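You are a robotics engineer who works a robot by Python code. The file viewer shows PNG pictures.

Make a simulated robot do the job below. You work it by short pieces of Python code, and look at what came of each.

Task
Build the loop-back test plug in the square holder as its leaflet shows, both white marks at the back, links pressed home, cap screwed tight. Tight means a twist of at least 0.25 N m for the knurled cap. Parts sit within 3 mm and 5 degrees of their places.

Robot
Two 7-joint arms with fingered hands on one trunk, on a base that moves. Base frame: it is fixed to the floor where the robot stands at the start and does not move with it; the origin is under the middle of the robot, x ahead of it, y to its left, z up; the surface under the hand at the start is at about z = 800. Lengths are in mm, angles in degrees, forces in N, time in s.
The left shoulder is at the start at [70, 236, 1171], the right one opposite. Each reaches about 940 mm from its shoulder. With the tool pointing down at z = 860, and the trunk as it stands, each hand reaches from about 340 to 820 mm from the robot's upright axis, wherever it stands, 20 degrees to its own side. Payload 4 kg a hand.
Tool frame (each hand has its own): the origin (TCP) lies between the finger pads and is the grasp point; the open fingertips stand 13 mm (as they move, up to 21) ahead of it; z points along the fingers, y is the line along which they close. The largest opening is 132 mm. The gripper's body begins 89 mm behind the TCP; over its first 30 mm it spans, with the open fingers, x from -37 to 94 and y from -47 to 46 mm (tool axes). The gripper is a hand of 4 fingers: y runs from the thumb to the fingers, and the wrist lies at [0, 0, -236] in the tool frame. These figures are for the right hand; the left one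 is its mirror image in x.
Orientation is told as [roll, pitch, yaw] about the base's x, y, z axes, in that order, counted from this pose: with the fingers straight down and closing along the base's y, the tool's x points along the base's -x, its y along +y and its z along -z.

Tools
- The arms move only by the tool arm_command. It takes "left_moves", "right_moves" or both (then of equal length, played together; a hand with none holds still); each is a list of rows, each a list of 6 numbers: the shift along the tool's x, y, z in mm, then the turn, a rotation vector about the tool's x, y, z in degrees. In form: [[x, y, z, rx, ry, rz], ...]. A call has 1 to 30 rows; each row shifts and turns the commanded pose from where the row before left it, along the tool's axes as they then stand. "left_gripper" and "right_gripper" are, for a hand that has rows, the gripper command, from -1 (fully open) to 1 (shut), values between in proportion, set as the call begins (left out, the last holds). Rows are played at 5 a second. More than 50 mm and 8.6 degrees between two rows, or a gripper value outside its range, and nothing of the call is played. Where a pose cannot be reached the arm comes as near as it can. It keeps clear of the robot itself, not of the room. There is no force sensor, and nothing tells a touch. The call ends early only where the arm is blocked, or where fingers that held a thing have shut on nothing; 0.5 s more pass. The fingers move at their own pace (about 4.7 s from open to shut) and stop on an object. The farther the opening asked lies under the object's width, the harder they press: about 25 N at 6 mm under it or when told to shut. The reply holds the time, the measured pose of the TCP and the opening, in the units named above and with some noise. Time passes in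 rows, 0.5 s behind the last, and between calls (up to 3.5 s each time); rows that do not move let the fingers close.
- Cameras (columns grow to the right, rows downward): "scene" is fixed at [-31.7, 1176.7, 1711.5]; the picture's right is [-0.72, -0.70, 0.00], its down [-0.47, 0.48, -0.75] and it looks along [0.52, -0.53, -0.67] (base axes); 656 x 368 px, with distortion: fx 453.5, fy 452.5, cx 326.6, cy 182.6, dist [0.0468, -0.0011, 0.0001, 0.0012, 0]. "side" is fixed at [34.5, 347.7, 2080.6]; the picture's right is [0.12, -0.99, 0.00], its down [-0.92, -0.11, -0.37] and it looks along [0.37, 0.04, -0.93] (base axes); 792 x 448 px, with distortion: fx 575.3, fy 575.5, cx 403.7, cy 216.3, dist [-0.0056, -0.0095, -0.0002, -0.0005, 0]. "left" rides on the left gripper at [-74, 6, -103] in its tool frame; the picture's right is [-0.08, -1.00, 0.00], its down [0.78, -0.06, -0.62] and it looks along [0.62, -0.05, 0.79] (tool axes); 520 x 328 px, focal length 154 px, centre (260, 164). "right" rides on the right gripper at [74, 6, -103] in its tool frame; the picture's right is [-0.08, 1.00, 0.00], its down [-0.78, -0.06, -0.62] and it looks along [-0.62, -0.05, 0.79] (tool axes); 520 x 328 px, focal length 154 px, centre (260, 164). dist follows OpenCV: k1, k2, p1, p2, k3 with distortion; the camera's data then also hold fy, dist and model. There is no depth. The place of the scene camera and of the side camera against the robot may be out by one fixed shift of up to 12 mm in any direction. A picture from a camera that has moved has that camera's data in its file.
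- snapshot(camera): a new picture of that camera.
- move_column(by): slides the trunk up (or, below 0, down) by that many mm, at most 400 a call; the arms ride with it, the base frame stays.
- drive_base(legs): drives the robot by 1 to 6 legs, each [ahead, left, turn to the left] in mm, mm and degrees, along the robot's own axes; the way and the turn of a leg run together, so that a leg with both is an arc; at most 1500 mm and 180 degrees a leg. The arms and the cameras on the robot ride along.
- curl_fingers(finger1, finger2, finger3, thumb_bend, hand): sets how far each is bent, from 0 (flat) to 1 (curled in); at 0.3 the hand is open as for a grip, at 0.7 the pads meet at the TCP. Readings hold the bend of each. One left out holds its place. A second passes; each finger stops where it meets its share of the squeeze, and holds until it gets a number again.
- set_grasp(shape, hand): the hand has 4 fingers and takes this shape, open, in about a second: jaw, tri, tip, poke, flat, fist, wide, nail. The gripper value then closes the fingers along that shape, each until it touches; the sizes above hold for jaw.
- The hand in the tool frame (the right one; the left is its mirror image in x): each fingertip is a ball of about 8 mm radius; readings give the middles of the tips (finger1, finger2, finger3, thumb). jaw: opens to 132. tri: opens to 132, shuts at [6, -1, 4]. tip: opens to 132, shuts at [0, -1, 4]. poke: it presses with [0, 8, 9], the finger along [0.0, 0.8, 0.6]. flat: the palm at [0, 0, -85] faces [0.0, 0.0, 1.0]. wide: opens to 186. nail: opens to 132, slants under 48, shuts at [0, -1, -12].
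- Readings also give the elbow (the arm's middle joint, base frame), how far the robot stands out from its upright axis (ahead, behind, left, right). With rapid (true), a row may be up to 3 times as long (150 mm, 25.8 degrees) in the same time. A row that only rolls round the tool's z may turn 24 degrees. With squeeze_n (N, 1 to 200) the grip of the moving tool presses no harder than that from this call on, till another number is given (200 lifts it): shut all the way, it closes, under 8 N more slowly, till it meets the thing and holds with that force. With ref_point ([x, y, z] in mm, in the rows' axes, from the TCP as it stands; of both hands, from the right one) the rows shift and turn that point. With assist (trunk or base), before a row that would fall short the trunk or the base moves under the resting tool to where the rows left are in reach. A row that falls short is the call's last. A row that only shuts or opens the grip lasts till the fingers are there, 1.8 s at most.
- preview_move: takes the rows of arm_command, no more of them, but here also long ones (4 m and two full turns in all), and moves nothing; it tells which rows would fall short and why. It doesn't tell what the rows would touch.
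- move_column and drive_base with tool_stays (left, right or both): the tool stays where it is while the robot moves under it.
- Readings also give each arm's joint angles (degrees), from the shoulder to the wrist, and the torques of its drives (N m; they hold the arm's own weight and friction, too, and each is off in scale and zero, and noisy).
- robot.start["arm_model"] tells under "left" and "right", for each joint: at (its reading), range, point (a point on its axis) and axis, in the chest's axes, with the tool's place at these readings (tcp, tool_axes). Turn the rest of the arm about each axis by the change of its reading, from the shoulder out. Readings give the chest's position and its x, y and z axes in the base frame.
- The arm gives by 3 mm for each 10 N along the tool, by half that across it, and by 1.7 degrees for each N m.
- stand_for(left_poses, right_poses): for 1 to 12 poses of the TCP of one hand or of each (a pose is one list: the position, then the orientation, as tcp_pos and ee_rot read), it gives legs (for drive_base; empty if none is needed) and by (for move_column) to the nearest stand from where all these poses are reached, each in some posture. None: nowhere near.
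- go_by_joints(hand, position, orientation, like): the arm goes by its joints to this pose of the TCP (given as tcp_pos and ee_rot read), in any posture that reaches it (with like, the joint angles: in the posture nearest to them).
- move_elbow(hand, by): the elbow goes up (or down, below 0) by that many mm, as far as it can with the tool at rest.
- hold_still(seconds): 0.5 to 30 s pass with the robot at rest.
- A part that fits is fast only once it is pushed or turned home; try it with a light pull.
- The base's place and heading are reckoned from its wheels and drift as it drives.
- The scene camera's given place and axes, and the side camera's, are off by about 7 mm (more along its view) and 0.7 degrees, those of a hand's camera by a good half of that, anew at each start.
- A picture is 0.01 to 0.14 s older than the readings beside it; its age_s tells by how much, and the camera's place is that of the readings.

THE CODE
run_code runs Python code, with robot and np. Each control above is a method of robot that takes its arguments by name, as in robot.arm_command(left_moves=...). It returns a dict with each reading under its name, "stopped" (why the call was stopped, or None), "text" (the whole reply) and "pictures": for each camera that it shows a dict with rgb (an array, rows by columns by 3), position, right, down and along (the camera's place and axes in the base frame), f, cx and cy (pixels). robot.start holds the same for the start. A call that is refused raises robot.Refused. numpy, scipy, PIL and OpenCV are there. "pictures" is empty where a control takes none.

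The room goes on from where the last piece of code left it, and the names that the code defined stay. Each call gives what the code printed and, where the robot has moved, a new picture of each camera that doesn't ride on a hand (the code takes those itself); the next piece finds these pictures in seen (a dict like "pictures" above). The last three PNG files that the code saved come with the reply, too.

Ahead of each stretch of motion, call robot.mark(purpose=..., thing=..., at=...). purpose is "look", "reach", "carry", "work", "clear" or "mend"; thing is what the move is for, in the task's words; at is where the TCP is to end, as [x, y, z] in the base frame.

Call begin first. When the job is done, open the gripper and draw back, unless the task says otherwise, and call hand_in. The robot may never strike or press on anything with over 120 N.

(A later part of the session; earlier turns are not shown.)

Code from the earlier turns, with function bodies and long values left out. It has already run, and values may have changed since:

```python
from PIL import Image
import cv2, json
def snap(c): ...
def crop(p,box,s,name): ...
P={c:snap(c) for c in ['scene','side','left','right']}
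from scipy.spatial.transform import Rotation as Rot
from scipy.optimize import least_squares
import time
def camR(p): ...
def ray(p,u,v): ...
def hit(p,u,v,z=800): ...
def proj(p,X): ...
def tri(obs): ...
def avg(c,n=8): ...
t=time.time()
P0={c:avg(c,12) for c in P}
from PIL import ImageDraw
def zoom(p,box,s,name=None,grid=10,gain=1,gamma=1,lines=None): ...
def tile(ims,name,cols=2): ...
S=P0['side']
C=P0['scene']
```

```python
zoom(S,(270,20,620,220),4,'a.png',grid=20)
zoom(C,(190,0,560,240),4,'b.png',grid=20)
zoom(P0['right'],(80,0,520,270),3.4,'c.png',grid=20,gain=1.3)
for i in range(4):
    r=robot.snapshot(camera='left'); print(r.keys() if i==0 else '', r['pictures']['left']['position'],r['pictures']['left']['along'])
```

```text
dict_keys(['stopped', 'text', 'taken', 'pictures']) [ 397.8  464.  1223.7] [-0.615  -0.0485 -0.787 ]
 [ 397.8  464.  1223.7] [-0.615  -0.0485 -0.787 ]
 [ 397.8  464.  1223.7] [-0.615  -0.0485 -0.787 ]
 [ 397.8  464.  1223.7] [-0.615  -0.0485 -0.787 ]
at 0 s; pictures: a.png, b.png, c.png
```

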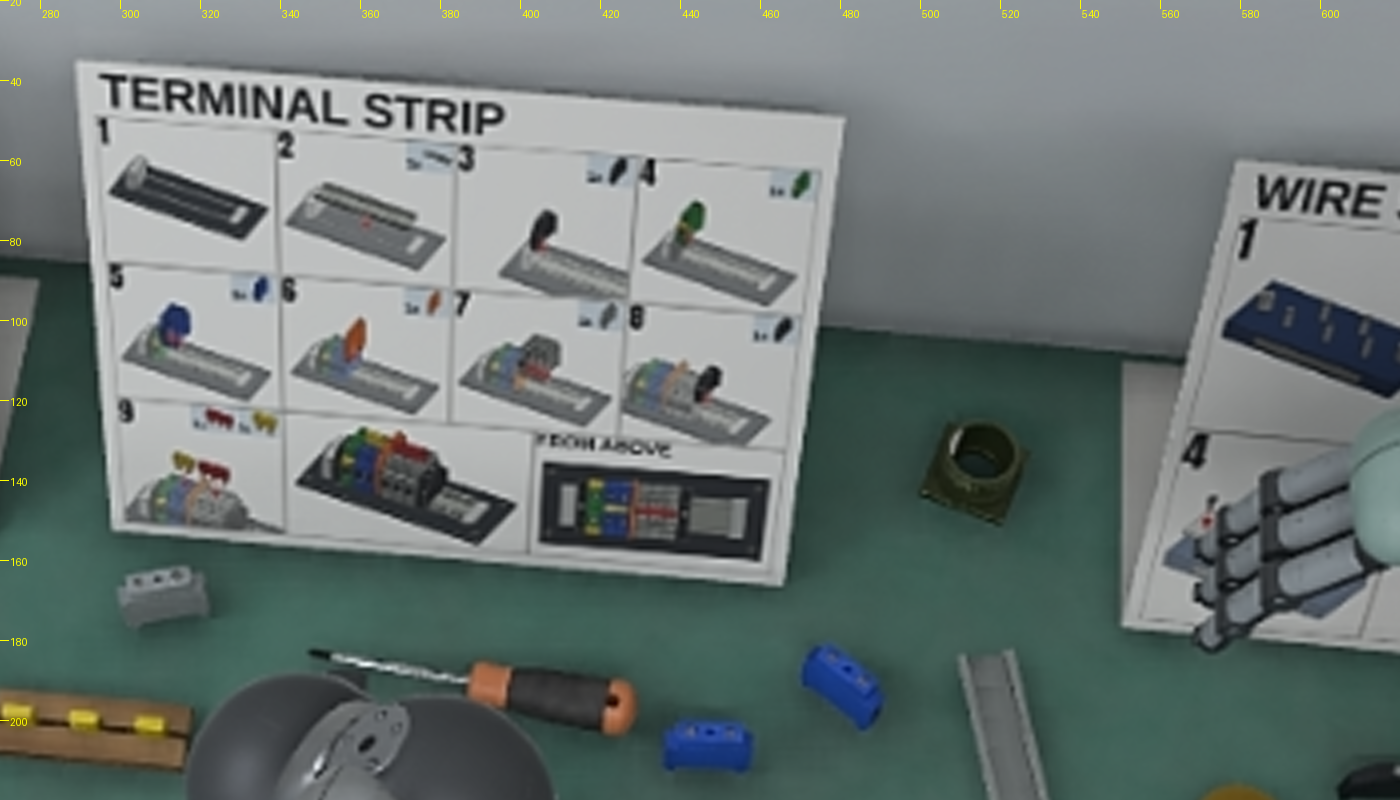

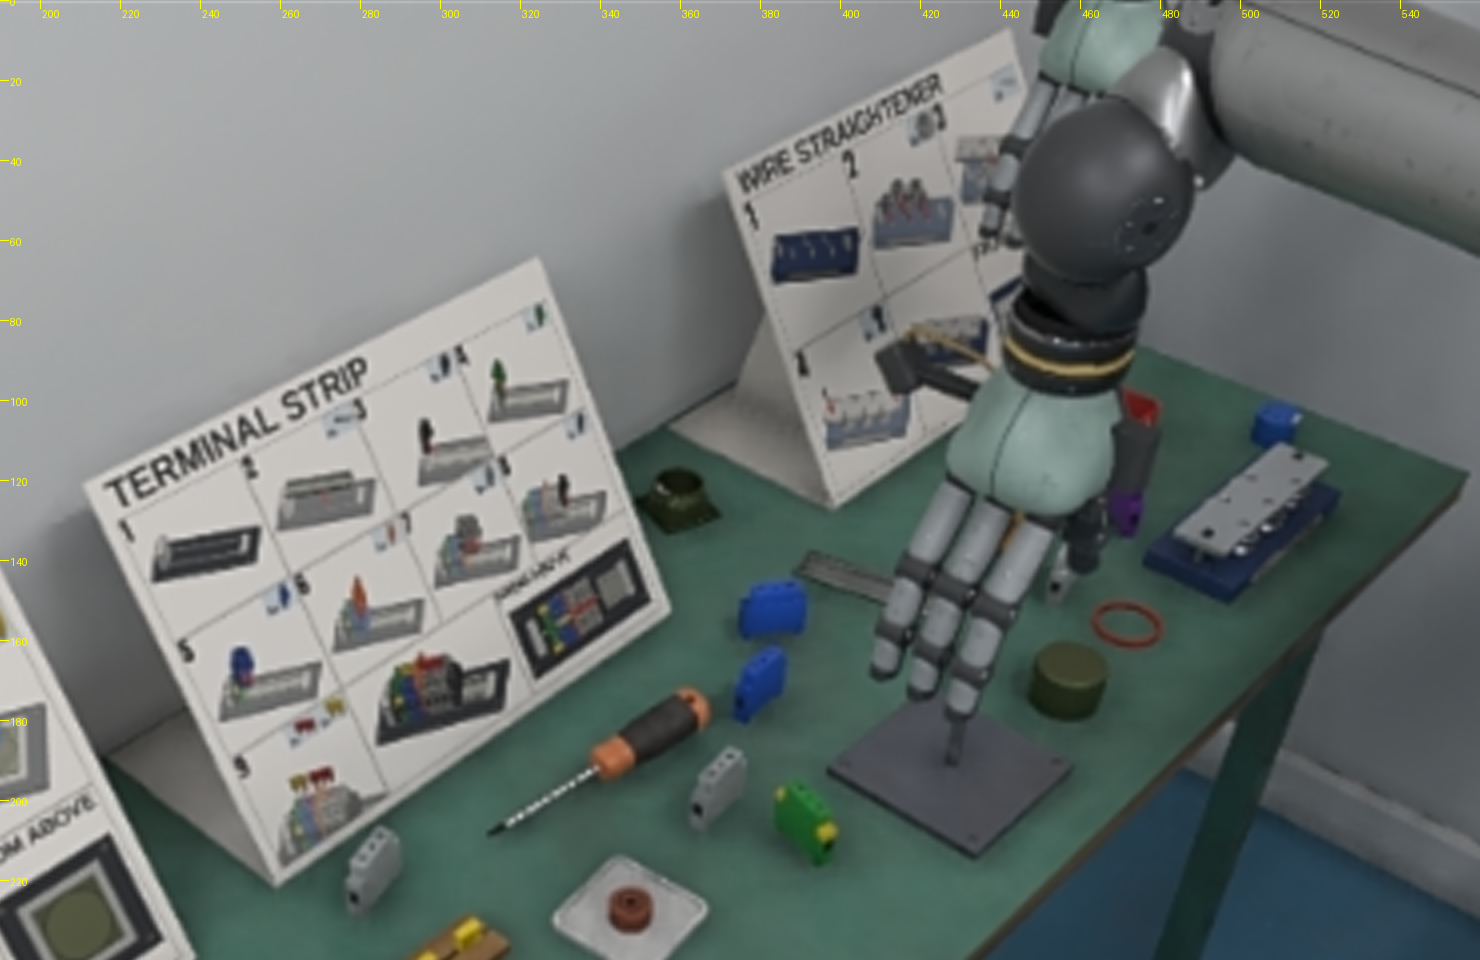

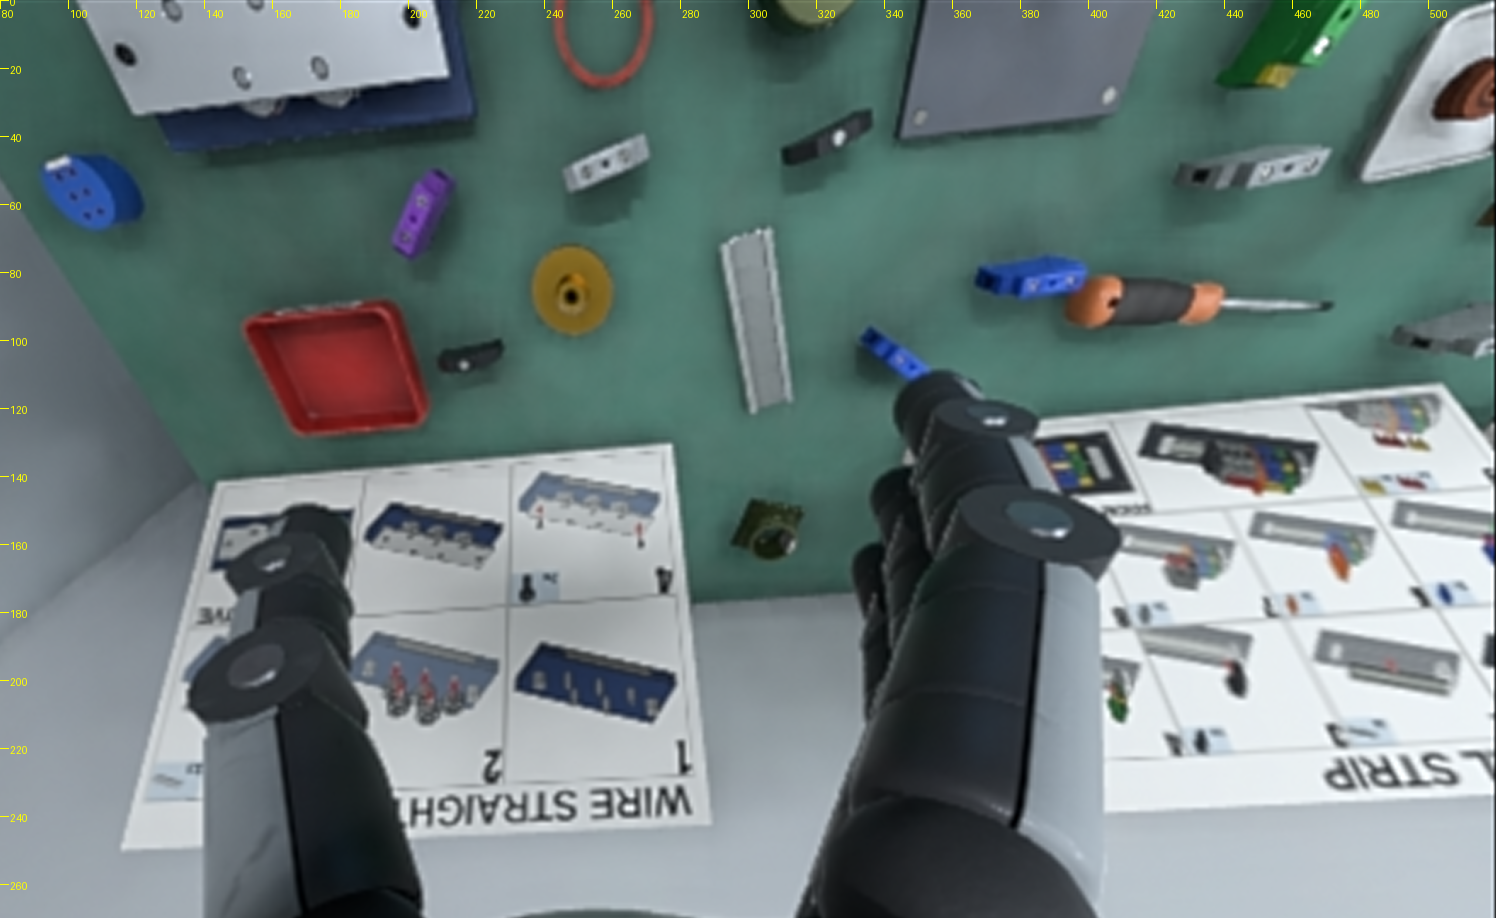

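```python
R0=P0['right'];L0=P0['left']
tile([zoom(S,(420,235,500,305),9),zoom(C,(390,165,470,220),9),zoom(L0,(110,0,200,65),8),zoom(L0,(310,0,400,75),8)],'a.png')
tile([zoom(S,(595,265,700,320),7),zoom(C,(465,92,535,155),10),zoom(R0,(85,0,225,75),5.2),zoom(R0,(335,0,425,50),8)],'b.png')
tile([zoom(S,(495,258,585,303),8),zoom(C,(440,140,490,185),12),zoom(L0,(390,10,500,70),6.5),zoom(R0,(85,38,130,75),14)],'c.png')
```

```text
at 0 s; pictures: a.png, b.png, c.png
```

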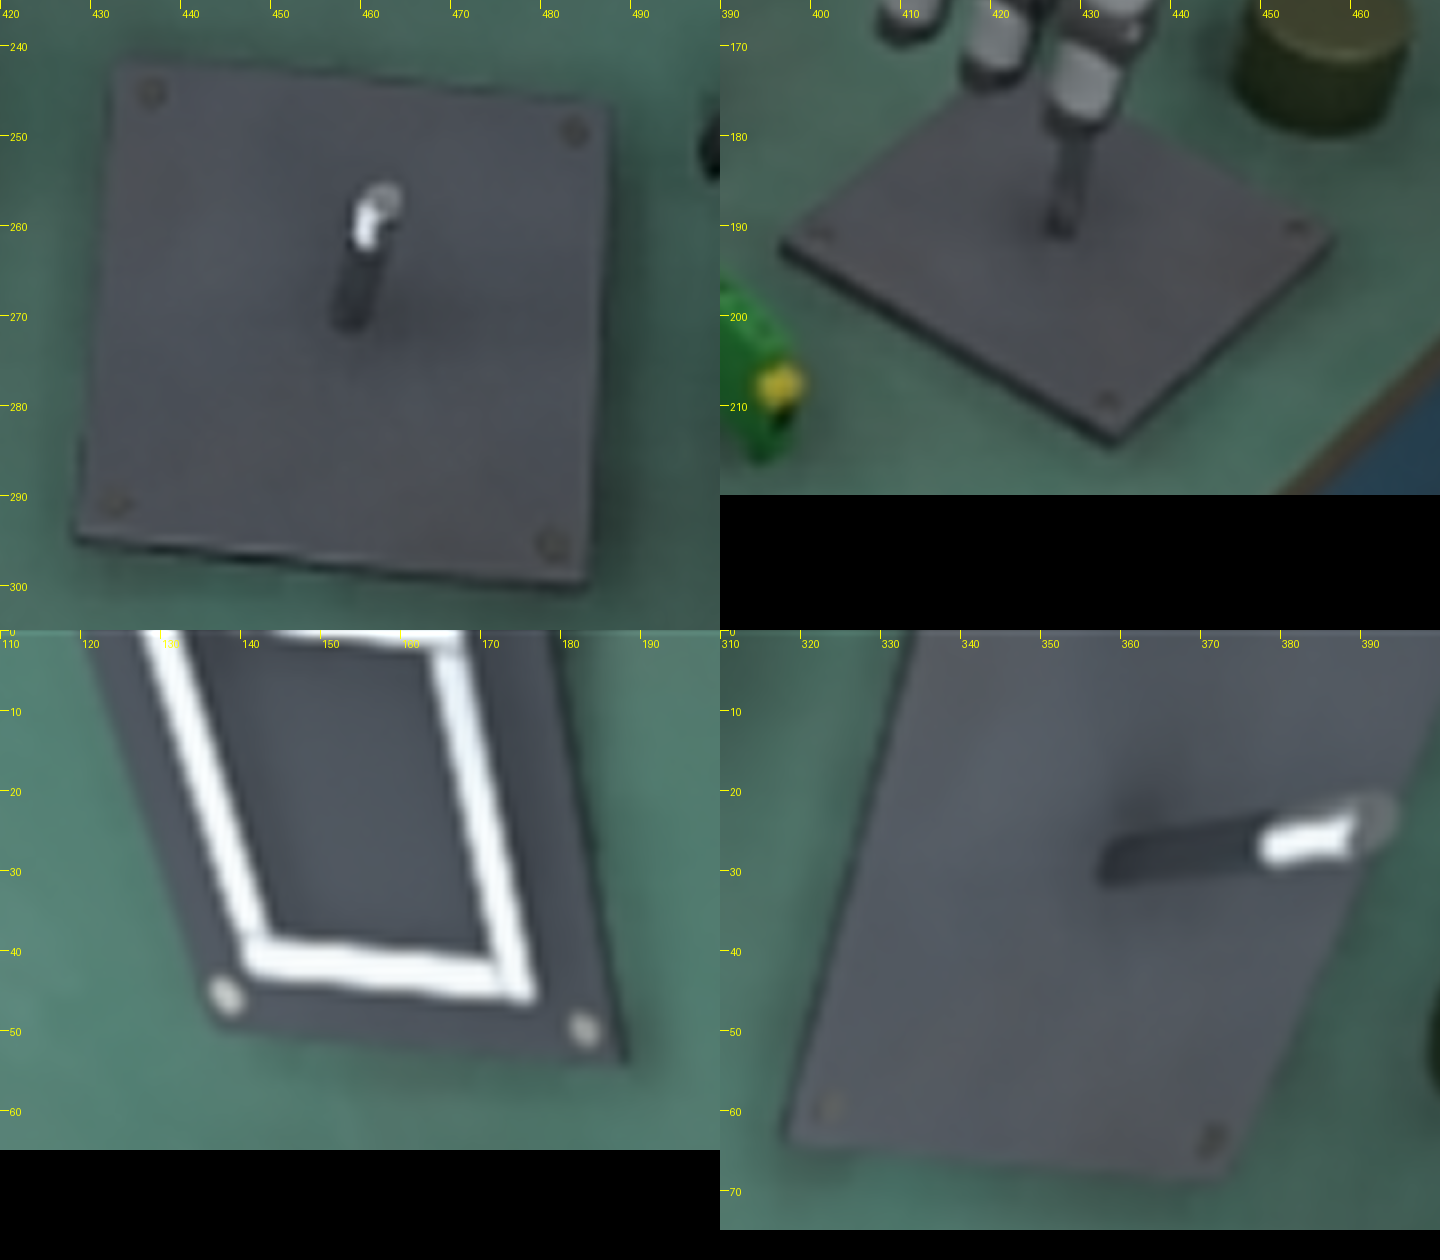

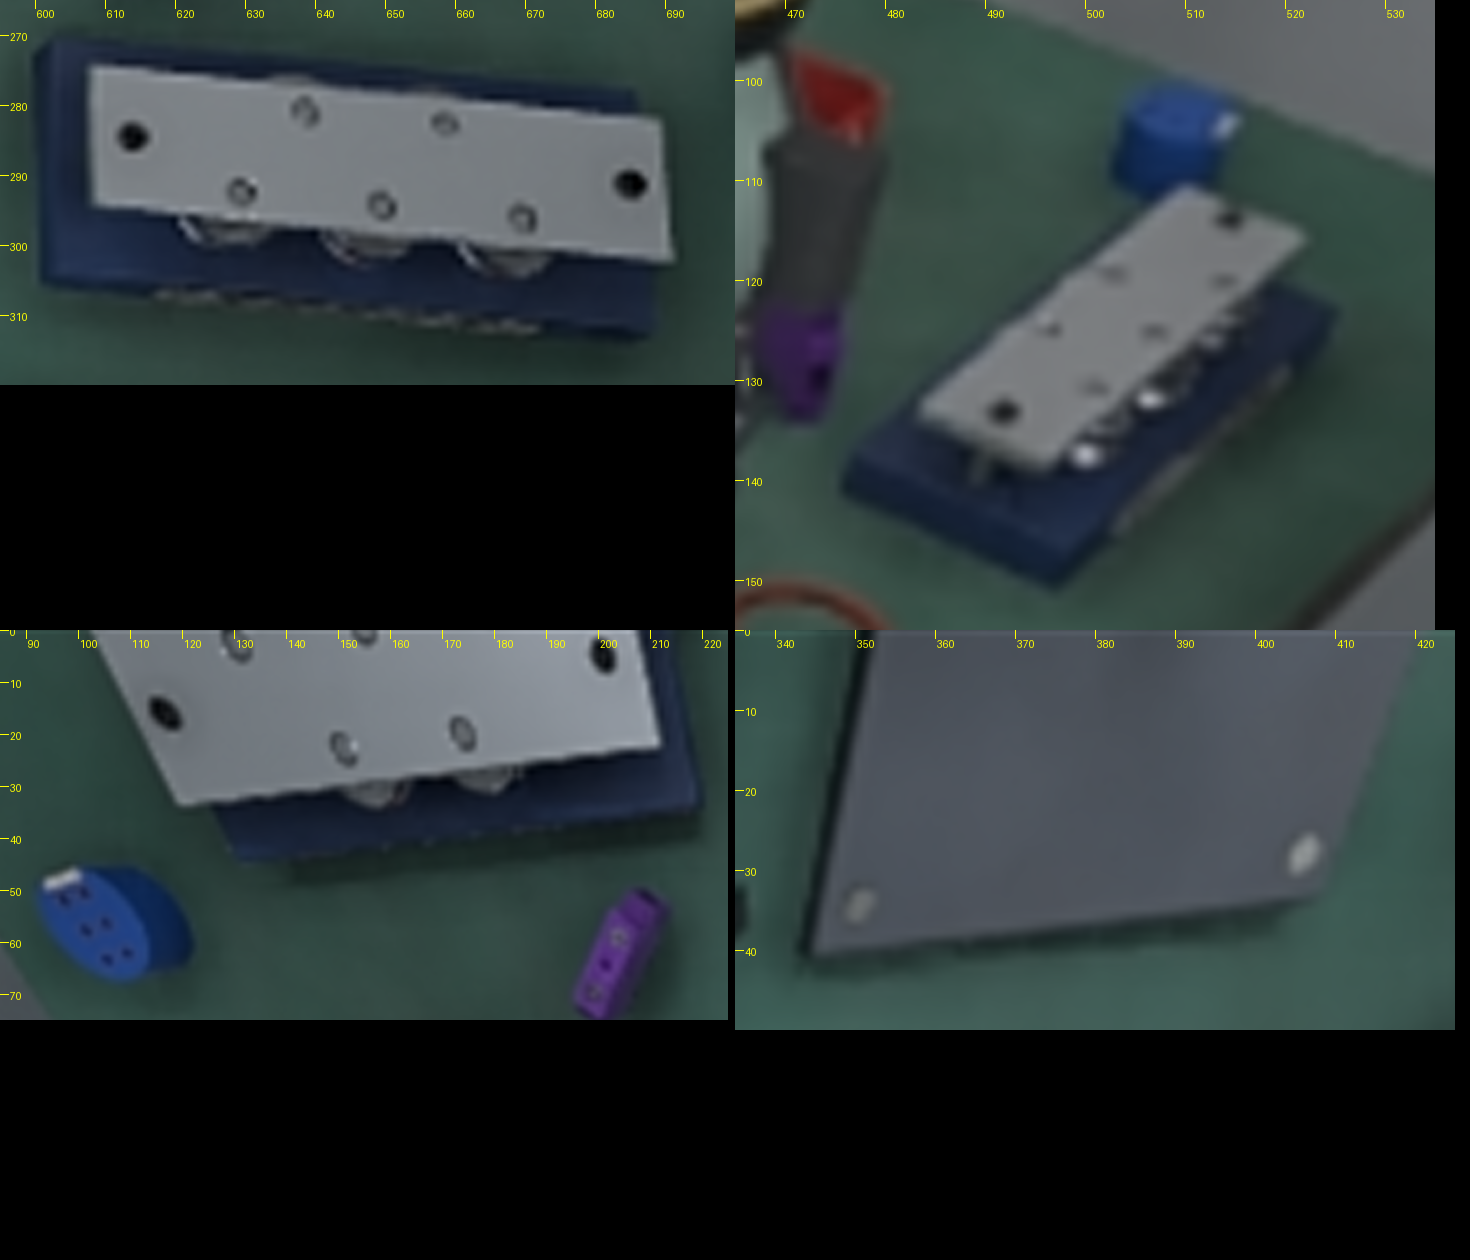

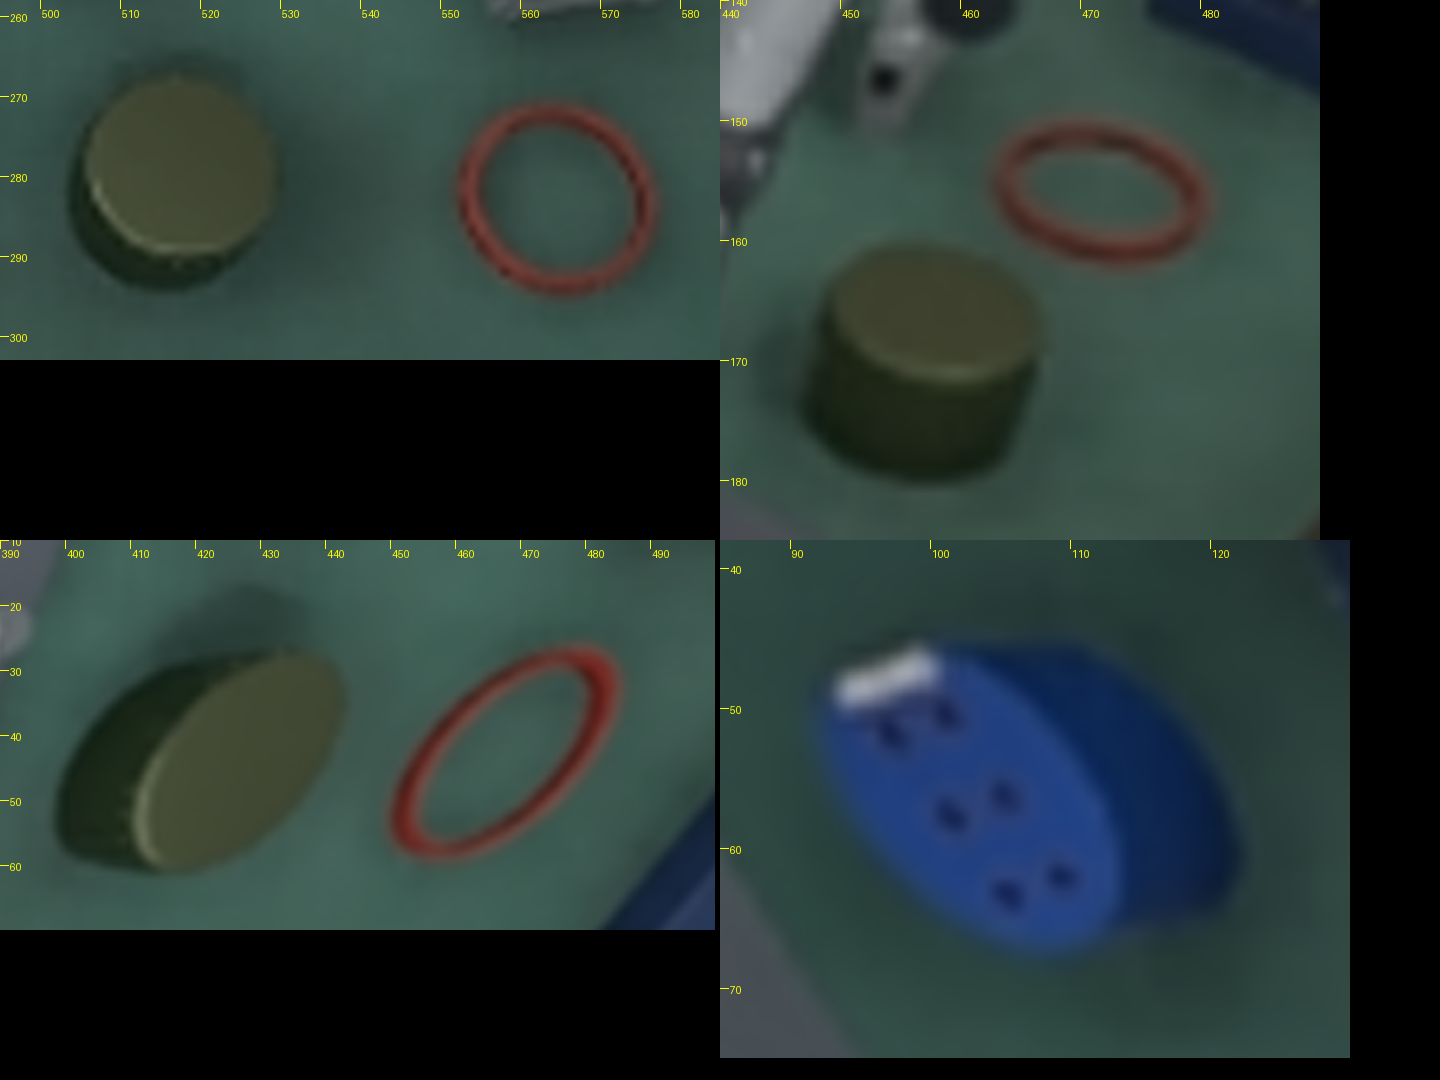

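```python
OBS={
'hFL':dict(S=(257.4,276.8),C=(338.2,300.6),L0=(138.2,45.8)),
'hFR':dict(S=(297.9,280.9),C=(363.7,277.3),L0=(183.0,49.8)),
'hBL':dict(S=(264.3,242.4),C=(312.6,279.9)),
'hBR':dict(S=(303.9,246.3),C=(338.3,257.8)),
'pFL':dict(S=(432.8,290.8),C=(433.0,209.5),L0=(323.9,59.5)),
'pFR':dict(S=(481.3,295.6),C=(454.0,190.2),L0=(371.3,63.6)),
'pBL':dict(S=(436.9,245.2),C=(401.0,190.8),R0=(406.1,28.0)),
'pBR':dict(S=(483.8,249.6),R0=(350.6,34.5)),
'pin':dict(S=(462.5,257.1),L0=(391.3,23.8)),
'wL':dict(S=(613.9,284.5),C=(491.8,133.1),R0=(200.9,4.8)),
'wR':dict(S=(685.0,291.3),C=(514.4,113.9),R0=(116.7,16.0)),
'ring':dict(S=(564.6,282.8),C=(471.7,156.2),L0=(467.5,42.8)),
'cap':dict(S=(517.6,278.6),C=(458.0,165.9),L0=(426.8,44.2)),
'imark':dict(S=(717.8,280.0),C=(514.1,104.5),R0=(96.9,47.9)),
'ictr':dict(S=(716.2,273.1),R0=(103.3,57.0)),
'smark':dict(S=(508.7,130.3),C=(355.5,122.2),R0=(312.7,160.7)),
'stop':dict(S=(516.2,132.4),C=(359.6,120.2),R0=(307.4,159.8)),
'tsBL':dict(S=(297.9,152.3),C=(258.8,221.3),R0=(504.2,112.6)),
'tsBR':dict(S=(465.7,166.0),C=(357.7,152.3)),
'tsTL':dict(S=(288.8,35.2),C=(210.5,121.3)),
'tsTR':dict(S=(481.2,49.5),C=(324.8,64.3)),
'wsTL':dict(S=(578.8,60.3),C=(370.7,43.2),R0=(289.3,242.3)),
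'wsBL':dict(S=(550.5,176.3),C=(398.2,127.0),R0=(277.7,130.3)),
}
V=dict(S=S,C=C,L0=L0,R0=R0)
def adj(p,d):
    q=dict(p); q['position']=p['position']+d[:3]; Rm=Rot.from_rotvec(np.radians(d[3:6])).as_matrix()
    for k in ['right','down','along']: q[k]=Rm@p[k]
    return q
for p in (L0,R0): p['cx']=259.5;p['cy']=163.5
names=list(OBS); cams=list(V)
X0=np.array([tri([(V[c],*uv) for c,uv in OBS[n].items()])[0] for n in names])
def res(x):
    D=x[:24].reshape(4,6); X=x[24:].reshape(-1,3); Q={c:adj(V[c],D[i]) for i,c in enumerate(cams)}; r=[]
    for n,Xi in zip(names,X):
        for c,uv in OBS[n].items(): r+=list((proj(Q[c],Xi)[0]-uv)/0.3)
    r+=list((D/np.array([[9]*3+[.5]*3]*2+[[2.5]*3+[.3]*3]*2)).ravel())
    Z=dict(zip(names,X[:,2]))
    for g in (['hFL','hFR','hBL','hBR','pFL','pFR','pBL','pBR'],['tsBL','tsBR','wsBL']):
        m=np.mean([Z[k] for k in g]); r+=[(Z[k]-m)/0.4 for k in g]
    return np.array(r)
s=least_squares(res,np.r_[np.zeros(24),X0.ravel()],loss='soft_l1')
print(s.cost,len(s.fun)); print(s.x[:24].reshape(4,6).round(2))
XW=dict(zip(names,s.x[24:].reshape(-1,3)))
for n in names: print(n,XW[n].round(1))
Q={c:adj(V[c],s.x[6*i:6*i+6]) for i,c in enumerate(cams)}
for n,uv in dict(wall=(520,105),wall2=(280,86),edge1=(240,298),edge2=(470,321),edge3=(745,346),rightedge=(735,220)).items(): print(n,hit(Q['S'],*uv,800).round())
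for uv in [(507,125.3),(527.7,132.8),(520.6,150.6),(499.7,142.8)]: print(hit(Q['S'],*uv,804).round(1))
for uv in [(300.7,146.3),(316.2,149.3),(294.7,160.2)]: print(hit(Q['R0'],*uv,802).round(1))
for a,b in [((274.2,197.6),(284,249.3)),((290.7,199.1),(295.6,240.8)),((307.2,200.7),(306.7,232.4))]: print(tri([(Q['S'],*a),(Q['C'],*b)]))
```

```text
17.097204362385245 157
[[ 7.39 -5.27  2.68  0.32 -0.09 -0.32]
 [ 1.58 -0.59 12.2   0.12  0.28 -0.23]
 [-1.5  -0.33 -1.02  0.27  0.15  0.39]
 [ 0.76  0.76  0.19  0.2  -0.57 -0.25]]
hFL [368.7 723.1 809.9]
hFR [369.6 629.4 809.6]
hBL [452.6 723.9 809.9]
hBR [453.5 630.2 809.8]
pFL [379.1 320.  810. ]
pFR [380.2 210.3 809.9]
pBL [489.9 320.8 810. ]
pBR [490.9 210.9 809.9]
pin [435.7 265.  903.7]
wL [428.2 -77.  844.2]
wR [ 429.5 -233.   843.6]
ring [433.1  21.  802. ]
cap [421.3 134.1 835.4]
imark [ 469.2 -317.   826.2]
ictr [ 485.1 -314.6  826.6]
smark [804.1 168.9 830.3]
stop [799.7 150.8 831.1]
tsBL [698.7 688.8 806.1]
tsBR [705.7 267.5 806.2]
tsTL [ 848.1  689.8 1067.2]
tsTR [ 854.2  269.1 1066.9]
wsTL [ 849.6   58.9 1065.4]
wsBL [699.5  58.4 806. ]
wall [902. 139. 800.]
wall2 [893. 773. 800.]
edge1 [318. 755. 800.]
edge2 [322. 231. 800.]
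edge3 [ 332. -377.  800.]
rightedge [ 634. -386.  800.]
[834.4 170.4 804. ]
[818.  117.1 804. ]
[764.7 133.4 804. ]
[781.4 186.6 804. ]
[764.2 132.6 802. ]
[780.3 184.7 802. ]
[820.  116.6 802. ]
(array([561.05896381, 717.62722963, 828.09327853]), [array([ 0., -0.]), array([0., 0.])])
(array([561.30502647, 677.68877003, 827.57969439]), [array([0. , 0.1]), array([-0.1, -0.1])])
(array([561.37195558, 637.75056509, 827.76168001]), [array([0. , 0.1]), array([-0.1, -0.1])])
at 0 s; pictures: none, as the robot has not moved
```

```python
AM=robot.start['arm_model']
B0=np.diag([-1.,1,-1])
def Rof(rpy): return Rot.from_euler('xyz',rpy,degrees=True).as_matrix()@B0
def rpyof(R): return Rot.from_matrix(R@B0.T).as_euler('xyz',degrees=True)
def fk(h,q,allp=False):
    m=AM[h]; R=np.eye(3); t=np.zeros(3); pts=[]
    for i in range(7):
        a=np.array(m['axis'][i]);a=a/np.linalg.norm(a);p=np.array(m['point'][i])
        pts.append(R@p+t)
        Ri=Rot.from_rotvec(a*np.radians(q[i]-m['at'][i])).as_matrix()
        t=R@(p-Ri@p)+t; R=R@Ri
    o=(R@m['tcp']+t, R@np.array(m['tool_axes']).T)
    return o+(np.array(pts),) if allp else o
def ik(h,pos,R,q0,chest=np.array([2.2,2.6,1170.3]),head=0):
    Rz=Rot.from_euler('z',head,degrees=True).as_matrix()
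    pos=Rz.T@(np.array(pos)-chest); R=Rz.T@R
    rg=np.array(AM[h]['range'])
    def f(q):
        p,Rq=fk(h,q); return np.r_[p-pos,np.degrees(Rot.from_matrix(Rq@R.T).as_rotvec())*3,(q-q0)*0.01]
    s=least_squares(f,np.clip(q0,rg[:,0]+1.1,rg[:,1]-1.1),bounds=(rg[:,0]+1,rg[:,1]-1))
    return s.x,np.linalg.norm(s.fun[:6])
def sf(**k):
    try:
        r=robot.stand_for(**k); return r['text']
    except Exception as e: return str(e)
Lsh=[800,152,820,0,0,165];Lho=[411,677,825,0,0,92];Lin=[485,-315,822,0,0,10];Lho2=[411,677,835,0,0,180];Llk=[561,718,825,0,0,180];Lri=[433,21,808,0,0,150];Lca=[421,134,820,0,0,180]
print(sf(left_poses=[Lsh,Lho]))
print(sf(left_poses=[Lsh,Lho,Lho2,Llk,Lri,Lca]))
print(sf(left_poses=[Lsh,Lho,Lho2,Llk,Lri,Lca,Lin]))
print(sf(left_poses=[Lin]))
print(sf(right_poses=[[485,-315,822,0,0,-80],[411,677,835,0,0,92]]))
print(sf(right_poses=[[485,-315,822,0,0,-80],[411,677,835,0,0,92]],left_poses=[Lsh,Lho,Lho2,Llk,Lri,Lca]))
zoom(C,(290,130,656,368),4,'a.png',grid=20,gain=1.6)
zoom(S,(230,280,792,448),2.7,'b.png',grid=20,gain=1.4)
```

```text
legs: [[150.0, 0.0, 0.0], [0.0, 0.0, -15.0]]
by: 0.0
legs: [[225.0, 75.0, 0.0]]
by: 100.0
legs: [[75.0, 0.0, 0.0], [0.0, 0.0, -30.0]]
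by: 100.0
legs: [[75.0, 0.0, 0.0], [0.0, 0.0, -30.0]]
by: 0.0
legs: [[75.0, 375.0, 0.0], [0.0, 0.0, 15.0]]
by: 0.0
legs: None
by: None
at 0 s; pictures: scene, side, a.png, b.png
```

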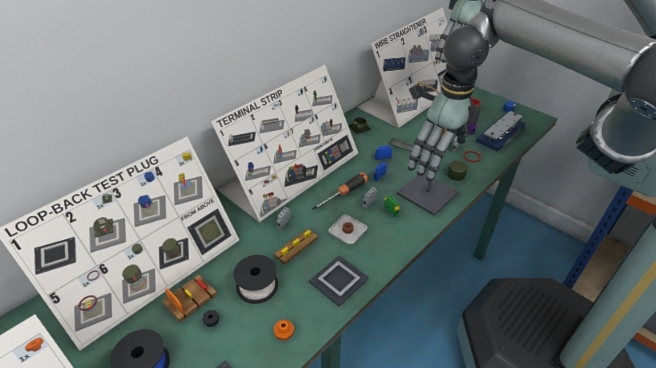

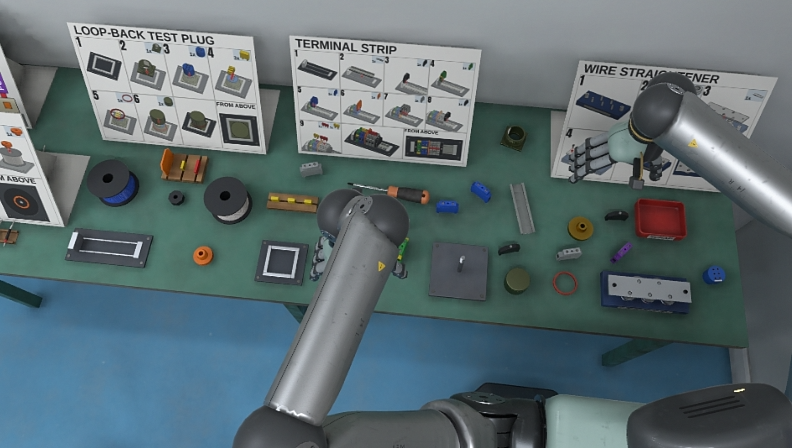

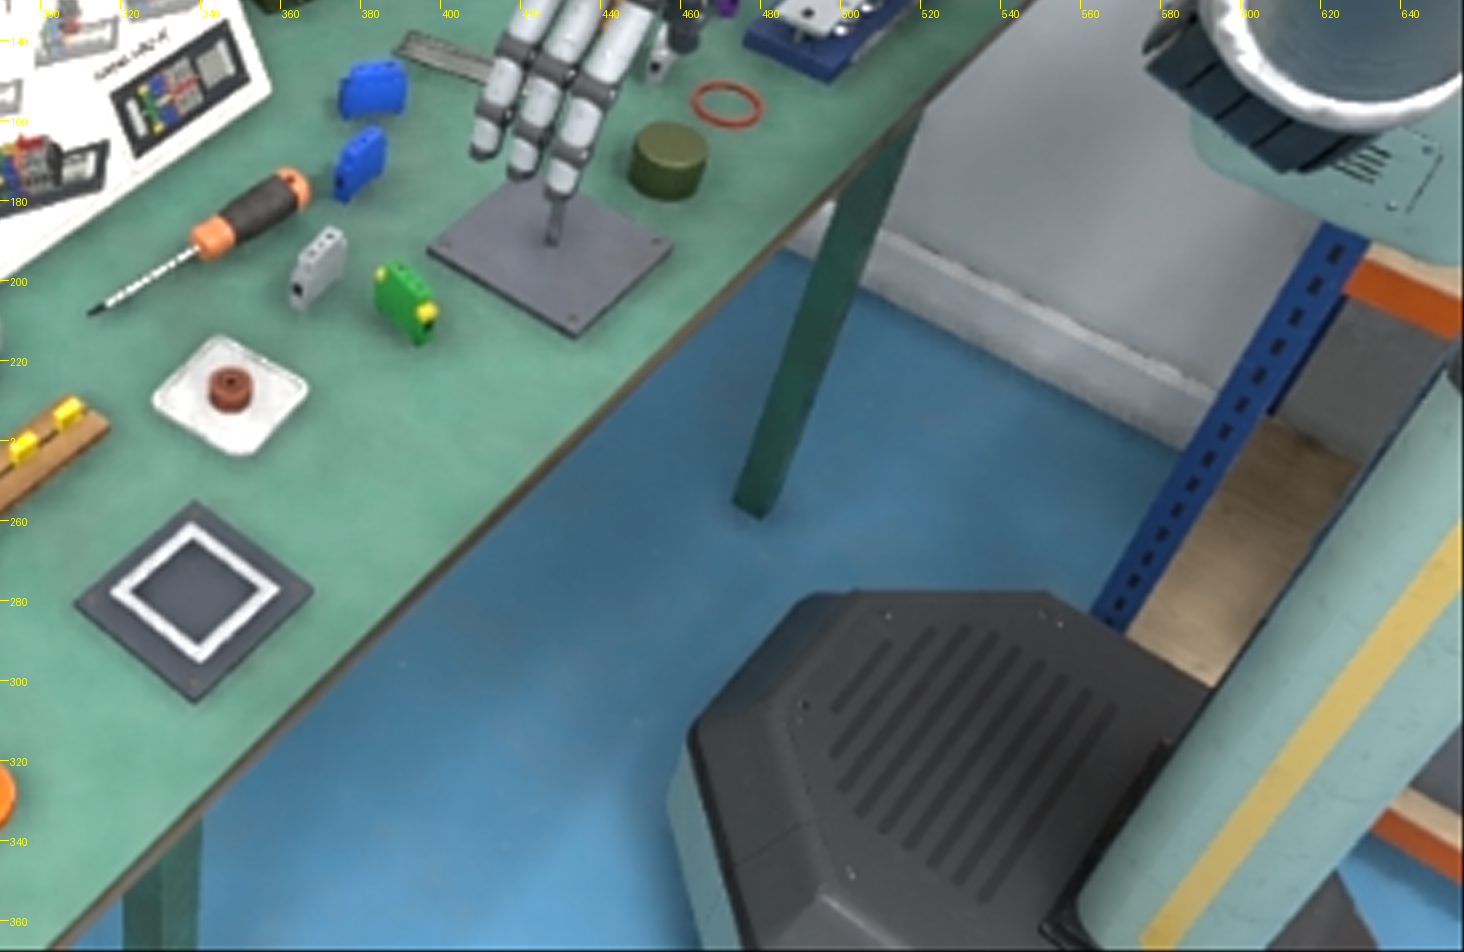

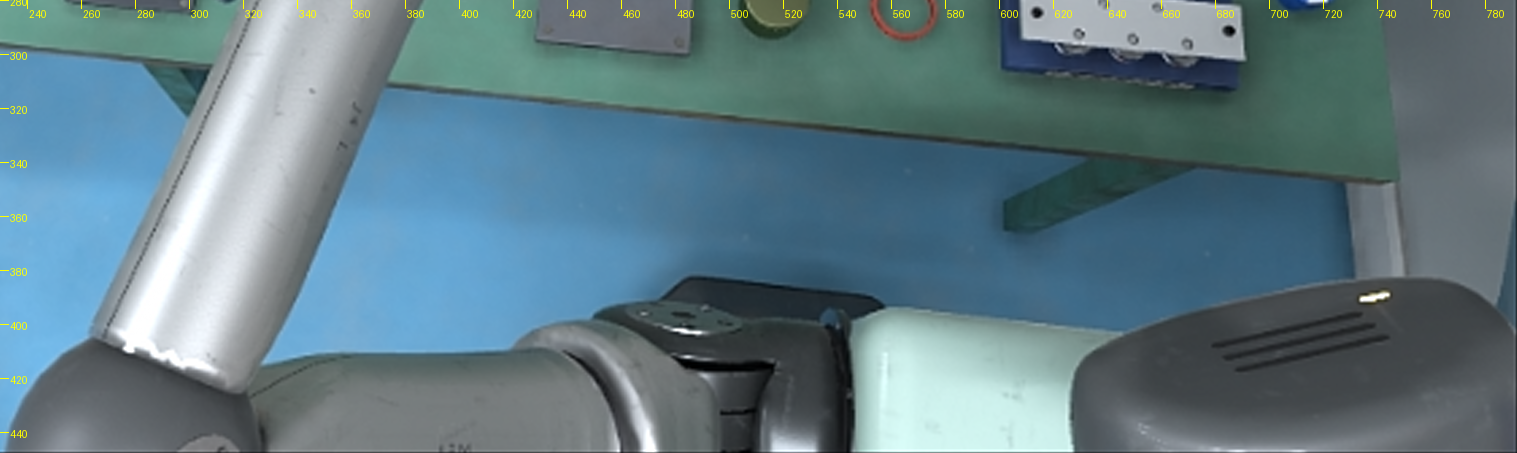

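```python
print(hit(Q['S'],603,360,0).round(),hit(Q['C'],479,258,0).round(),hit(Q['S'],730,360,0).round(),hit(Q['S'],520,385,250).round())
print(hit(Q['S'],284,303,780).round(),hit(Q['C'],330,345,780).round(), tri([(Q['S'],296,305),(Q['C'],330,360)]))
rng=np.random.default_rng(0)
def best(h,pose,base,dz=0,head=0,n=5):
    rg=np.array(AM[h]['range']); Rz=Rot.from_euler('z',head,degrees=True).as_matrix()
    pos=Rz.T@(np.array(pose[:3])-np.array([2.2+base[0],2.6+base[1],1170.3+dz]))
    def f(q):
        p,Rq=fk(h,np.r_[q,0]); m=np.minimum(q-rg[:6,0],rg[:6,1]-q)
        return np.r_[p-pos,(Rq[:,2]-[0,0,-1])*200,np.exp(-m/15)*1.0]
    out=[]
    for k in range(n):
        q0=np.array(AM[h]['at'][:6]) if k==0 else rng.uniform(rg[:6,0],rg[:6,1])
        s=least_squares(f,np.clip(q0,rg[:6,0]+1,rg[:6,1]-1),bounds=(rg[:6,0],rg[:6,1]),max_nfev=60)
        out.append((round(s.cost,2),round(float(np.linalg.norm(s.fun[:6])),1),s.x.round().tolist()))
    return out[0],min(out)
for base,dz in [((100,0),0),((100,0),100),((130,0),100)]:
    print(base,dz)
    for n,p in dict(sh=Lsh,ho=Lho,lk=Llk,ins=Lin,ring=Lri).items(): print(' ',n,best('left',p,base,dz,n=3))
```

```text
[ 409. -317.    0.] [ 403. -320.    0.] [ 457. -767.    0.] [261.  17. 250.]
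[322. 658. 780.] [317. 804. 780.] (array([399.16305435, 705.13939212, 447.21579509]), [array([-0.2, -2.8]), array([2.3, 1.7])])
(100, 0) 0
  sh ((np.float64(5045.48), 100.4, [-66.0, 147.0, 44.0, 92.0, -37.0, 13.0]), (np.float64(0.26), 0.0, [50.0, -5.0, -9.0, 58.0, 12.0, -109.0]))
  ho ((np.float64(0.01), 0.0, [-2.0, 115.0, -40.0, 94.0, -47.0, 22.0]), (np.float64(0.01), 0.0, [-2.0, 115.0, -40.0, 94.0, -47.0, 22.0]))
  lk ((np.float64(0.15), 0.0, [-55.0, 127.0, -8.0, 62.0, -29.0, 46.0]), (np.float64(0.05), 0.0, [105.0, 37.0, 126.0, 52.0, 59.0, 36.0]))
  ins ((np.float64(47517.34), 308.3, [-66.0, 147.0, 59.0, 133.0, -20.0, -2.0]), (np.float64(1617.03), 56.9, [83.0, -23.0, -91.0, 70.0, -76.0, -7.0]))
  ring ((np.float64(3308.72), 81.3, [-66.0, 147.0, 53.0, 138.0, -43.0, -3.0]), (np.float64(1204.05), 49.1, [-6.0, 5.0, -39.0, 135.0, -0.0, -115.0]))
(100, 0) 100
  sh ((np.float64(10451.55), 144.6, [-66.0, 147.0, 33.0, 96.0, -23.0, 7.0]), (np.float64(0.29), 0.1, [83.0, -5.0, -140.0, 23.0, -58.0, 41.0]))
  ho ((np.float64(0.01), 0.0, [-7.0, 99.0, -34.0, 85.0, -50.0, 12.0]), (np.float64(0.01), 0.0, [-7.0, 99.0, -34.0, 85.0, -50.0, 12.0]))
  lk ((np.float64(0.22), 0.0, [51.0, 54.0, 1.0, 16.0, -74.0, -59.0]), (np.float64(0.05), 0.0, [82.0, 60.0, -122.0, 35.0, -63.0, 28.0]))
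  ins ((np.float64(61836.59), 351.7, [-66.0, 147.0, 50.0, 133.0, -16.0, -4.0]), (np.float64(1635.16), 57.2, [62.0, -23.0, -85.0, 60.0, -75.0, -29.0]))
  ring ((np.float64(8093.91), 127.2, [-66.0, 147.0, 35.0, 136.0, -25.0, -10.0]), (np.float64(0.52), 0.0, [-3.0, 4.0, -41.0, 120.0, 3.0, -115.0]))
(130, 0) 100
  sh ((np.float64(8464.52), 130.1, [-66.0, 147.0, 33.0, 99.0, -24.0, 7.0]), (np.float64(0.07), 0.0, [87.0, 6.0, -124.0, 43.0, -63.0, 22.0]))
  ho ((np.float64(0.0), 0.0, [-1.0, 104.0, -47.0, 90.0, -42.0, 14.0]), (np.float64(0.0), 0.0, [-1.0, 104.0, -47.0, 90.0, -42.0, 14.0]))
  lk ((np.float64(0.17), 0.0, [64.0, 67.0, -77.0, 37.0, -76.0, 3.0]), (np.float64(0.04), 0.0, [85.0, 68.0, -119.0, 47.0, -63.0, 21.0]))
  ins ((np.float64(61672.93), 351.2, [-66.0, 147.0, 50.0, 135.0, -16.0, -5.0]), (np.float64(1575.37), 56.1, [61.0, -23.0, -86.0, 64.0, -76.0, -30.0]))
  ring ((np.float64(8287.77), 128.7, [-66.0, 147.0, 34.0, 139.0, -24.0, -12.0]), (np.float64(0.08), 0.0, [91.0, 5.0, -122.0, 121.0, -61.0, -15.0]))
at 0 s; pictures: none, as the robot has not moved
```

```python
def ikm(h,pose,base,dz,q0):
    rg=np.array(AM[h]['range']); pos=np.array(pose[:3])-np.array([2.2+base[0],2.6+base[1],1170.3+dz]); R=Rof(pose[3:])
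    def f(q):
        p,Rq=fk(h,np.r_[q,0]); m=np.minimum(q-rg[:6,0],rg[:6,1]-q)
        return np.r_[p-pos,(Rq[:,2]-R[:,2])*200,np.exp(-m/15)*1.0,(q-q0)*0.002]
    s=least_squares(f,q0,bounds=(rg[:6,0],rg[:6,1]),max_nfev=100)
    _,Rq=fk(h,np.r_[s.x,0]); d=np.degrees(Rot.from_matrix(R@Rq.T).as_rotvec()[2])*(1 if h=='left' else -1)
    return round(float(np.linalg.norm(s.fun[:6])),1),np.r_[s.x,d].round().tolist()
qa=np.array([87,6,-124,43,-63,22.])
for base,dz in [((130,100),0),((130,100),100),((150,80),100)]:
    print(base,dz)
    for n,p in dict(pre=[700,170,1000,0,0,165],sh=Lsh,shup=[800,152,950,0,0,165],ho=Lho,houp=[411,677,950,0,0,92]).items(): print(' ',n,ikm('left',p,base,dz,qa))
    for n,p in dict(ins=[485,-315,822,0,0,-80],insup=[485,-315,950,0,0,-80]).items(): print(' ',n,ikm('right',p,base,dz,qa))
for base,dz in [((20,700),0),((20,700),100),((20,780),100)]:
    print(base,dz)
    for n,p in dict(ho=[411,677,840,0,0,0],houp=[411,677,950,0,0,0],lk=[561,718,825,0,0,0],ring=[433,21,810,0,0,0]).items(): print(' ',n,ikm('right',p,base,dz,qa))
for u,v in [(321,360),(340,360)]:
    r=ray(Q['C'],u,v);o=Q['C']['position'];print(o+r*(385-o[0])/r[0])
```

```text
(130, 100) 0
  pre (0.0, [129.0, 9.0, -127.0, 86.0, -63.0, 40.0, 59.0])
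  sh (0.0, [98.0, -5.0, -129.0, 44.0, -66.0, 33.0, 39.0])
  shup (0.0, [113.0, -6.0, -134.0, 49.0, -69.0, 48.0, 40.0])
  ho (0.0, [22.0, 115.0, -52.0, 116.0, -55.0, 9.0, -75.0])
  houp (151.8, [136.0, 79.0, -147.0, 90.0, -84.0, 13.0, -82.0])
  ins (0.0, [120.0, 84.0, -129.0, 127.0, -81.0, -3.0, 121.0])
  insup (32.8, [152.0, 69.0, -147.0, 128.0, -84.0, 17.0, 129.0])
(130, 100) 100
  pre (0.0, [116.0, 11.0, -125.0, 87.0, -62.0, 27.0, 60.0])
  sh (0.0, [84.0, -11.0, -133.0, 28.0, -61.0, 33.0, 35.0])
  shup (0.0, [102.0, -5.0, -130.0, 47.0, -66.0, 36.0, 40.0])
  ho (0.0, [46.0, 101.0, -80.0, 107.0, -56.0, -2.0, -81.0])
  houp (0.0, [21.0, 118.0, -50.0, 117.0, -56.0, 12.0, -74.0])
  ins (0.0, [89.0, 81.0, -116.0, 119.0, -66.0, -13.0, 115.0])
  insup (0.0, [135.0, 84.0, -139.0, 128.0, -84.0, 1.0, 122.0])
(150, 80) 100
  pre (0.0, [118.0, 15.0, -124.0, 94.0, -62.0, 25.0, 62.0])
  sh (0.0, [87.0, -1.0, -123.0, 45.0, -63.0, 21.0, 37.0])
  shup (0.0, [104.0, 2.0, -127.0, 59.0, -65.0, 31.0, 44.0])
  ho (0.0, [49.0, 103.0, -85.0, 106.0, -54.0, -1.0, -85.0])
  houp (0.0, [26.0, 119.0, -56.0, 115.0, -56.0, 13.0, -79.0])
  ins (0.0, [87.0, 81.0, -116.0, 123.0, -66.0, -16.0, 119.0])
  insup (0.1, [139.0, 84.0, -143.0, 134.0, -84.0, 0.0, 127.0])
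(20, 700) 0
  ho (0.0, [114.0, 10.0, -119.0, 120.0, -57.0, 9.0, 106.0])
  houp (0.0, [131.0, 13.0, -116.0, 122.0, -56.0, 26.0, 108.0])
  lk (0.0, [106.0, 0.0, -122.0, 83.0, -61.0, 20.0, 83.0])
  ring (0.0, [112.0, 80.0, -128.0, 69.0, -76.0, 9.0, -11.0])
(20, 700) 100
  ho (0.0, [97.0, 9.0, -121.0, 112.0, -59.0, -4.0, 100.0])
  houp (0.0, [116.0, 10.0, -119.0, 120.0, -57.0, 11.0, 107.0])
  lk (0.0, [92.0, -1.0, -120.0, 74.0, -61.0, 10.0, 76.0])
  ring (0.0, [85.0, 75.0, -115.0, 63.0, -62.0, 12.0, -9.0])
(20, 780) 100
  ho (0.0, [97.0, 23.0, -123.0, 119.0, -61.0, -8.0, 92.0])
  houp (0.0, [116.0, 24.0, -122.0, 128.0, -60.0, 7.0, 99.0])
  lk (0.0, [93.0, 11.0, -121.0, 83.0, -60.0, 7.0, 73.0])
  ring (0.0, [77.0, 62.0, -123.0, 29.0, -59.0, 34.0, -22.0])
[385.         765.32546494 562.92886155]
[385.         687.71921604 452.31515781]
at 0 s; pictures: none, as the robot has not moved
```

```python
def ikh(h,pose,b,q0):
    Rz=Rot.from_euler('z',b[2],degrees=True).as_matrix()
    p=Rz.T@(np.array(pose[:3])-[b[0],b[1],0])
    return ikm(h,list(p)+[pose[3],pose[4],pose[5]-b[2]],(0,0),b[3],q0)
PS=dict(sh=[800,152,822,0,0,30],shup=[780,152,980,0,0,30],ho=[411,677,835,0,0,0],houp=[411,677,960,0,0,0],ins=[485,-315,822,0,0,-80],insup=[485,-315,960,0,0,-80],lk=[561,718,825,0,0,0],lkup=[561,718,900,0,0,0],ring=[433,21,810,0,0,0],ringup=[433,21,950,0,0,0],cap=[421,134,825,0,0,0],capup=[421,134,960,0,0,0],mid=[480,350,960,0,0,0])
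for b in [(30,430,20,100),(30,450,25,100),(20,440,25,150),(50,450,15,100)]:
    print(b)
    for n,p in PS.items(): print('  ',n,ikh('right',p,b,qa))
```

```text
(30, 430, 20, 100)
   sh (0.0, [83.0, 33.0, -129.0, 27.0, -62.0, 34.0, -5.0])
   shup (0.0, [109.0, 44.0, -133.0, 54.0, -74.0, 28.0, -1.0])
   ho (0.0, [92.0, -9.0, -116.0, 84.0, -64.0, 5.0, 113.0])
   houp (0.0, [112.0, -8.0, -115.0, 93.0, -61.0, 21.0, 122.0])
   ins (0.0, [57.0, 87.0, -108.0, 36.0, -53.0, 37.0, 62.0])
   insup (5.1, [81.0, 75.0, -141.0, 2.0, -84.0, 60.0, 31.0])
   lk (0.0, [86.0, -21.0, -129.0, 36.0, -63.0, 27.0, 85.0])
   lkup (0.0, [97.0, -18.0, -125.0, 47.0, -66.0, 29.0, 89.0])
   ring (0.0, [57.0, 104.0, -96.0, 119.0, -53.0, -11.0, 31.0])
   ringup (0.0, [34.0, 121.0, -59.0, 131.0, -58.0, 6.0, 39.0])
   cap (0.0, [56.0, 93.0, -89.0, 132.0, -63.0, -20.0, 54.0])
   capup (48.6, [138.0, 78.0, -147.0, 141.0, -84.0, -1.0, 78.0])
   mid (0.0, [120.0, 47.0, -127.0, 132.0, -67.0, 6.0, 100.0])
(30, 450, 25, 100)
   sh (0.0, [84.0, 46.0, -123.0, 36.0, -63.0, 26.0, -7.0])
   shup (0.0, [113.0, 54.0, -134.0, 58.0, -76.0, 24.0, -4.0])
   ho (0.0, [95.0, -1.0, -119.0, 94.0, -60.0, 3.0, 119.0])
   houp (0.0, [114.0, 0.0, -118.0, 103.0, -58.0, 18.0, 127.0])
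   ins (0.0, [31.0, 91.0, -107.0, 36.0, -24.0, 51.0, 86.0])
   insup (0.0, [12.0, 107.0, -77.0, 47.0, -43.0, 53.0, 72.0])
   lk (0.0, [89.0, -6.0, -121.0, 56.0, -63.0, 16.0, 91.0])
   lkup (0.0, [100.0, -4.0, -123.0, 65.0, -63.0, 23.0, 96.0])
   ring (0.0, [53.0, 112.0, -99.0, 118.0, -45.0, -7.0, 27.0])
   ringup (0.0, [46.0, 128.0, -74.0, 129.0, -58.0, 7.0, 32.0])
   cap (0.0, [57.0, 104.0, -95.0, 132.0, -56.0, -18.0, 47.0])
   capup (0.2, [48.0, 118.0, -62.0, 144.0, -70.0, 2.0, 56.0])
   mid (0.0, [123.0, 59.0, -130.0, 137.0, -71.0, 4.0, 98.0])
(20, 440, 25, 150)
   sh (0.0, [76.0, 36.0, -135.0, 21.0, -52.0, 42.0, 0.0])
   shup (0.0, [104.0, 52.0, -130.0, 53.0, -72.0, 24.0, -3.0])
   ho (0.0, [86.0, -2.0, -119.0, 84.0, -61.0, -1.0, 112.0])
   houp (0.0, [106.0, -1.0, -119.0, 97.0, -59.0, 13.0, 122.0])
   ins (0.0, [20.0, 83.0, -105.0, 30.0, -9.0, 53.0, 100.0])
   insup (0.0, [76.0, 87.0, -123.0, 17.0, -72.0, 44.0, 42.0])
   lk (0.0, [80.0, -12.0, -122.0, 38.0, -63.0, 17.0, 82.0])
   lkup (0.0, [92.0, -8.0, -123.0, 53.0, -64.0, 21.0, 90.0])
   ring (0.0, [52.0, 103.0, -104.0, 112.0, -38.0, -9.0, 28.0])
   ringup (0.0, [45.0, 120.0, -79.0, 126.0, -54.0, 1.0, 33.0])
   cap (0.0, [57.0, 96.0, -102.0, 125.0, -49.0, -21.0, 46.0])
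   capup (0.0, [31.0, 113.0, -59.0, 140.0, -59.0, -6.0, 57.0])
   mid (0.0, [111.0, 57.0, -127.0, 132.0, -69.0, -4.0, 95.0])
(50, 450, 15, 100)
   sh (0.0, [84.0, 29.0, -129.0, 27.0, -62.0, 33.0, -6.0])
   shup (0.0, [109.0, 40.0, -133.0, 55.0, -73.0, 29.0, -1.0])
   ho (0.0, [91.0, -12.0, -114.0, 85.0, -66.0, 3.0, 113.0])
   houp (0.0, [112.0, -11.0, -112.0, 95.0, -62.0, 19.0, 122.0])
   ins (0.0, [66.0, 80.0, -118.0, 29.0, -55.0, 40.0, 58.0])
   insup (0.2, [121.0, 82.0, -145.0, 24.0, -84.0, 23.0, 36.0])
   lk (0.3, [84.0, -23.0, -120.0, 37.0, -68.0, 18.0, 80.0])
   lkup (0.0, [97.0, -20.0, -121.0, 50.0, -67.0, 26.0, 89.0])
   ring (0.0, [55.0, 101.0, -92.0, 118.0, -55.0, -11.0, 29.0])
   ringup (0.0, [28.0, 119.0, -53.0, 130.0, -58.0, 7.0, 37.0])
   cap (0.0, [68.0, 90.0, -100.0, 131.0, -66.0, -20.0, 52.0])
   capup (37.2, [139.0, 79.0, -147.0, 141.0, -84.0, 0.0, 73.0])
   mid (0.0, [119.0, 44.0, -126.0, 133.0, -66.0, 6.0, 99.0])
at 0 s; pictures: none, as the robot has not moved
```

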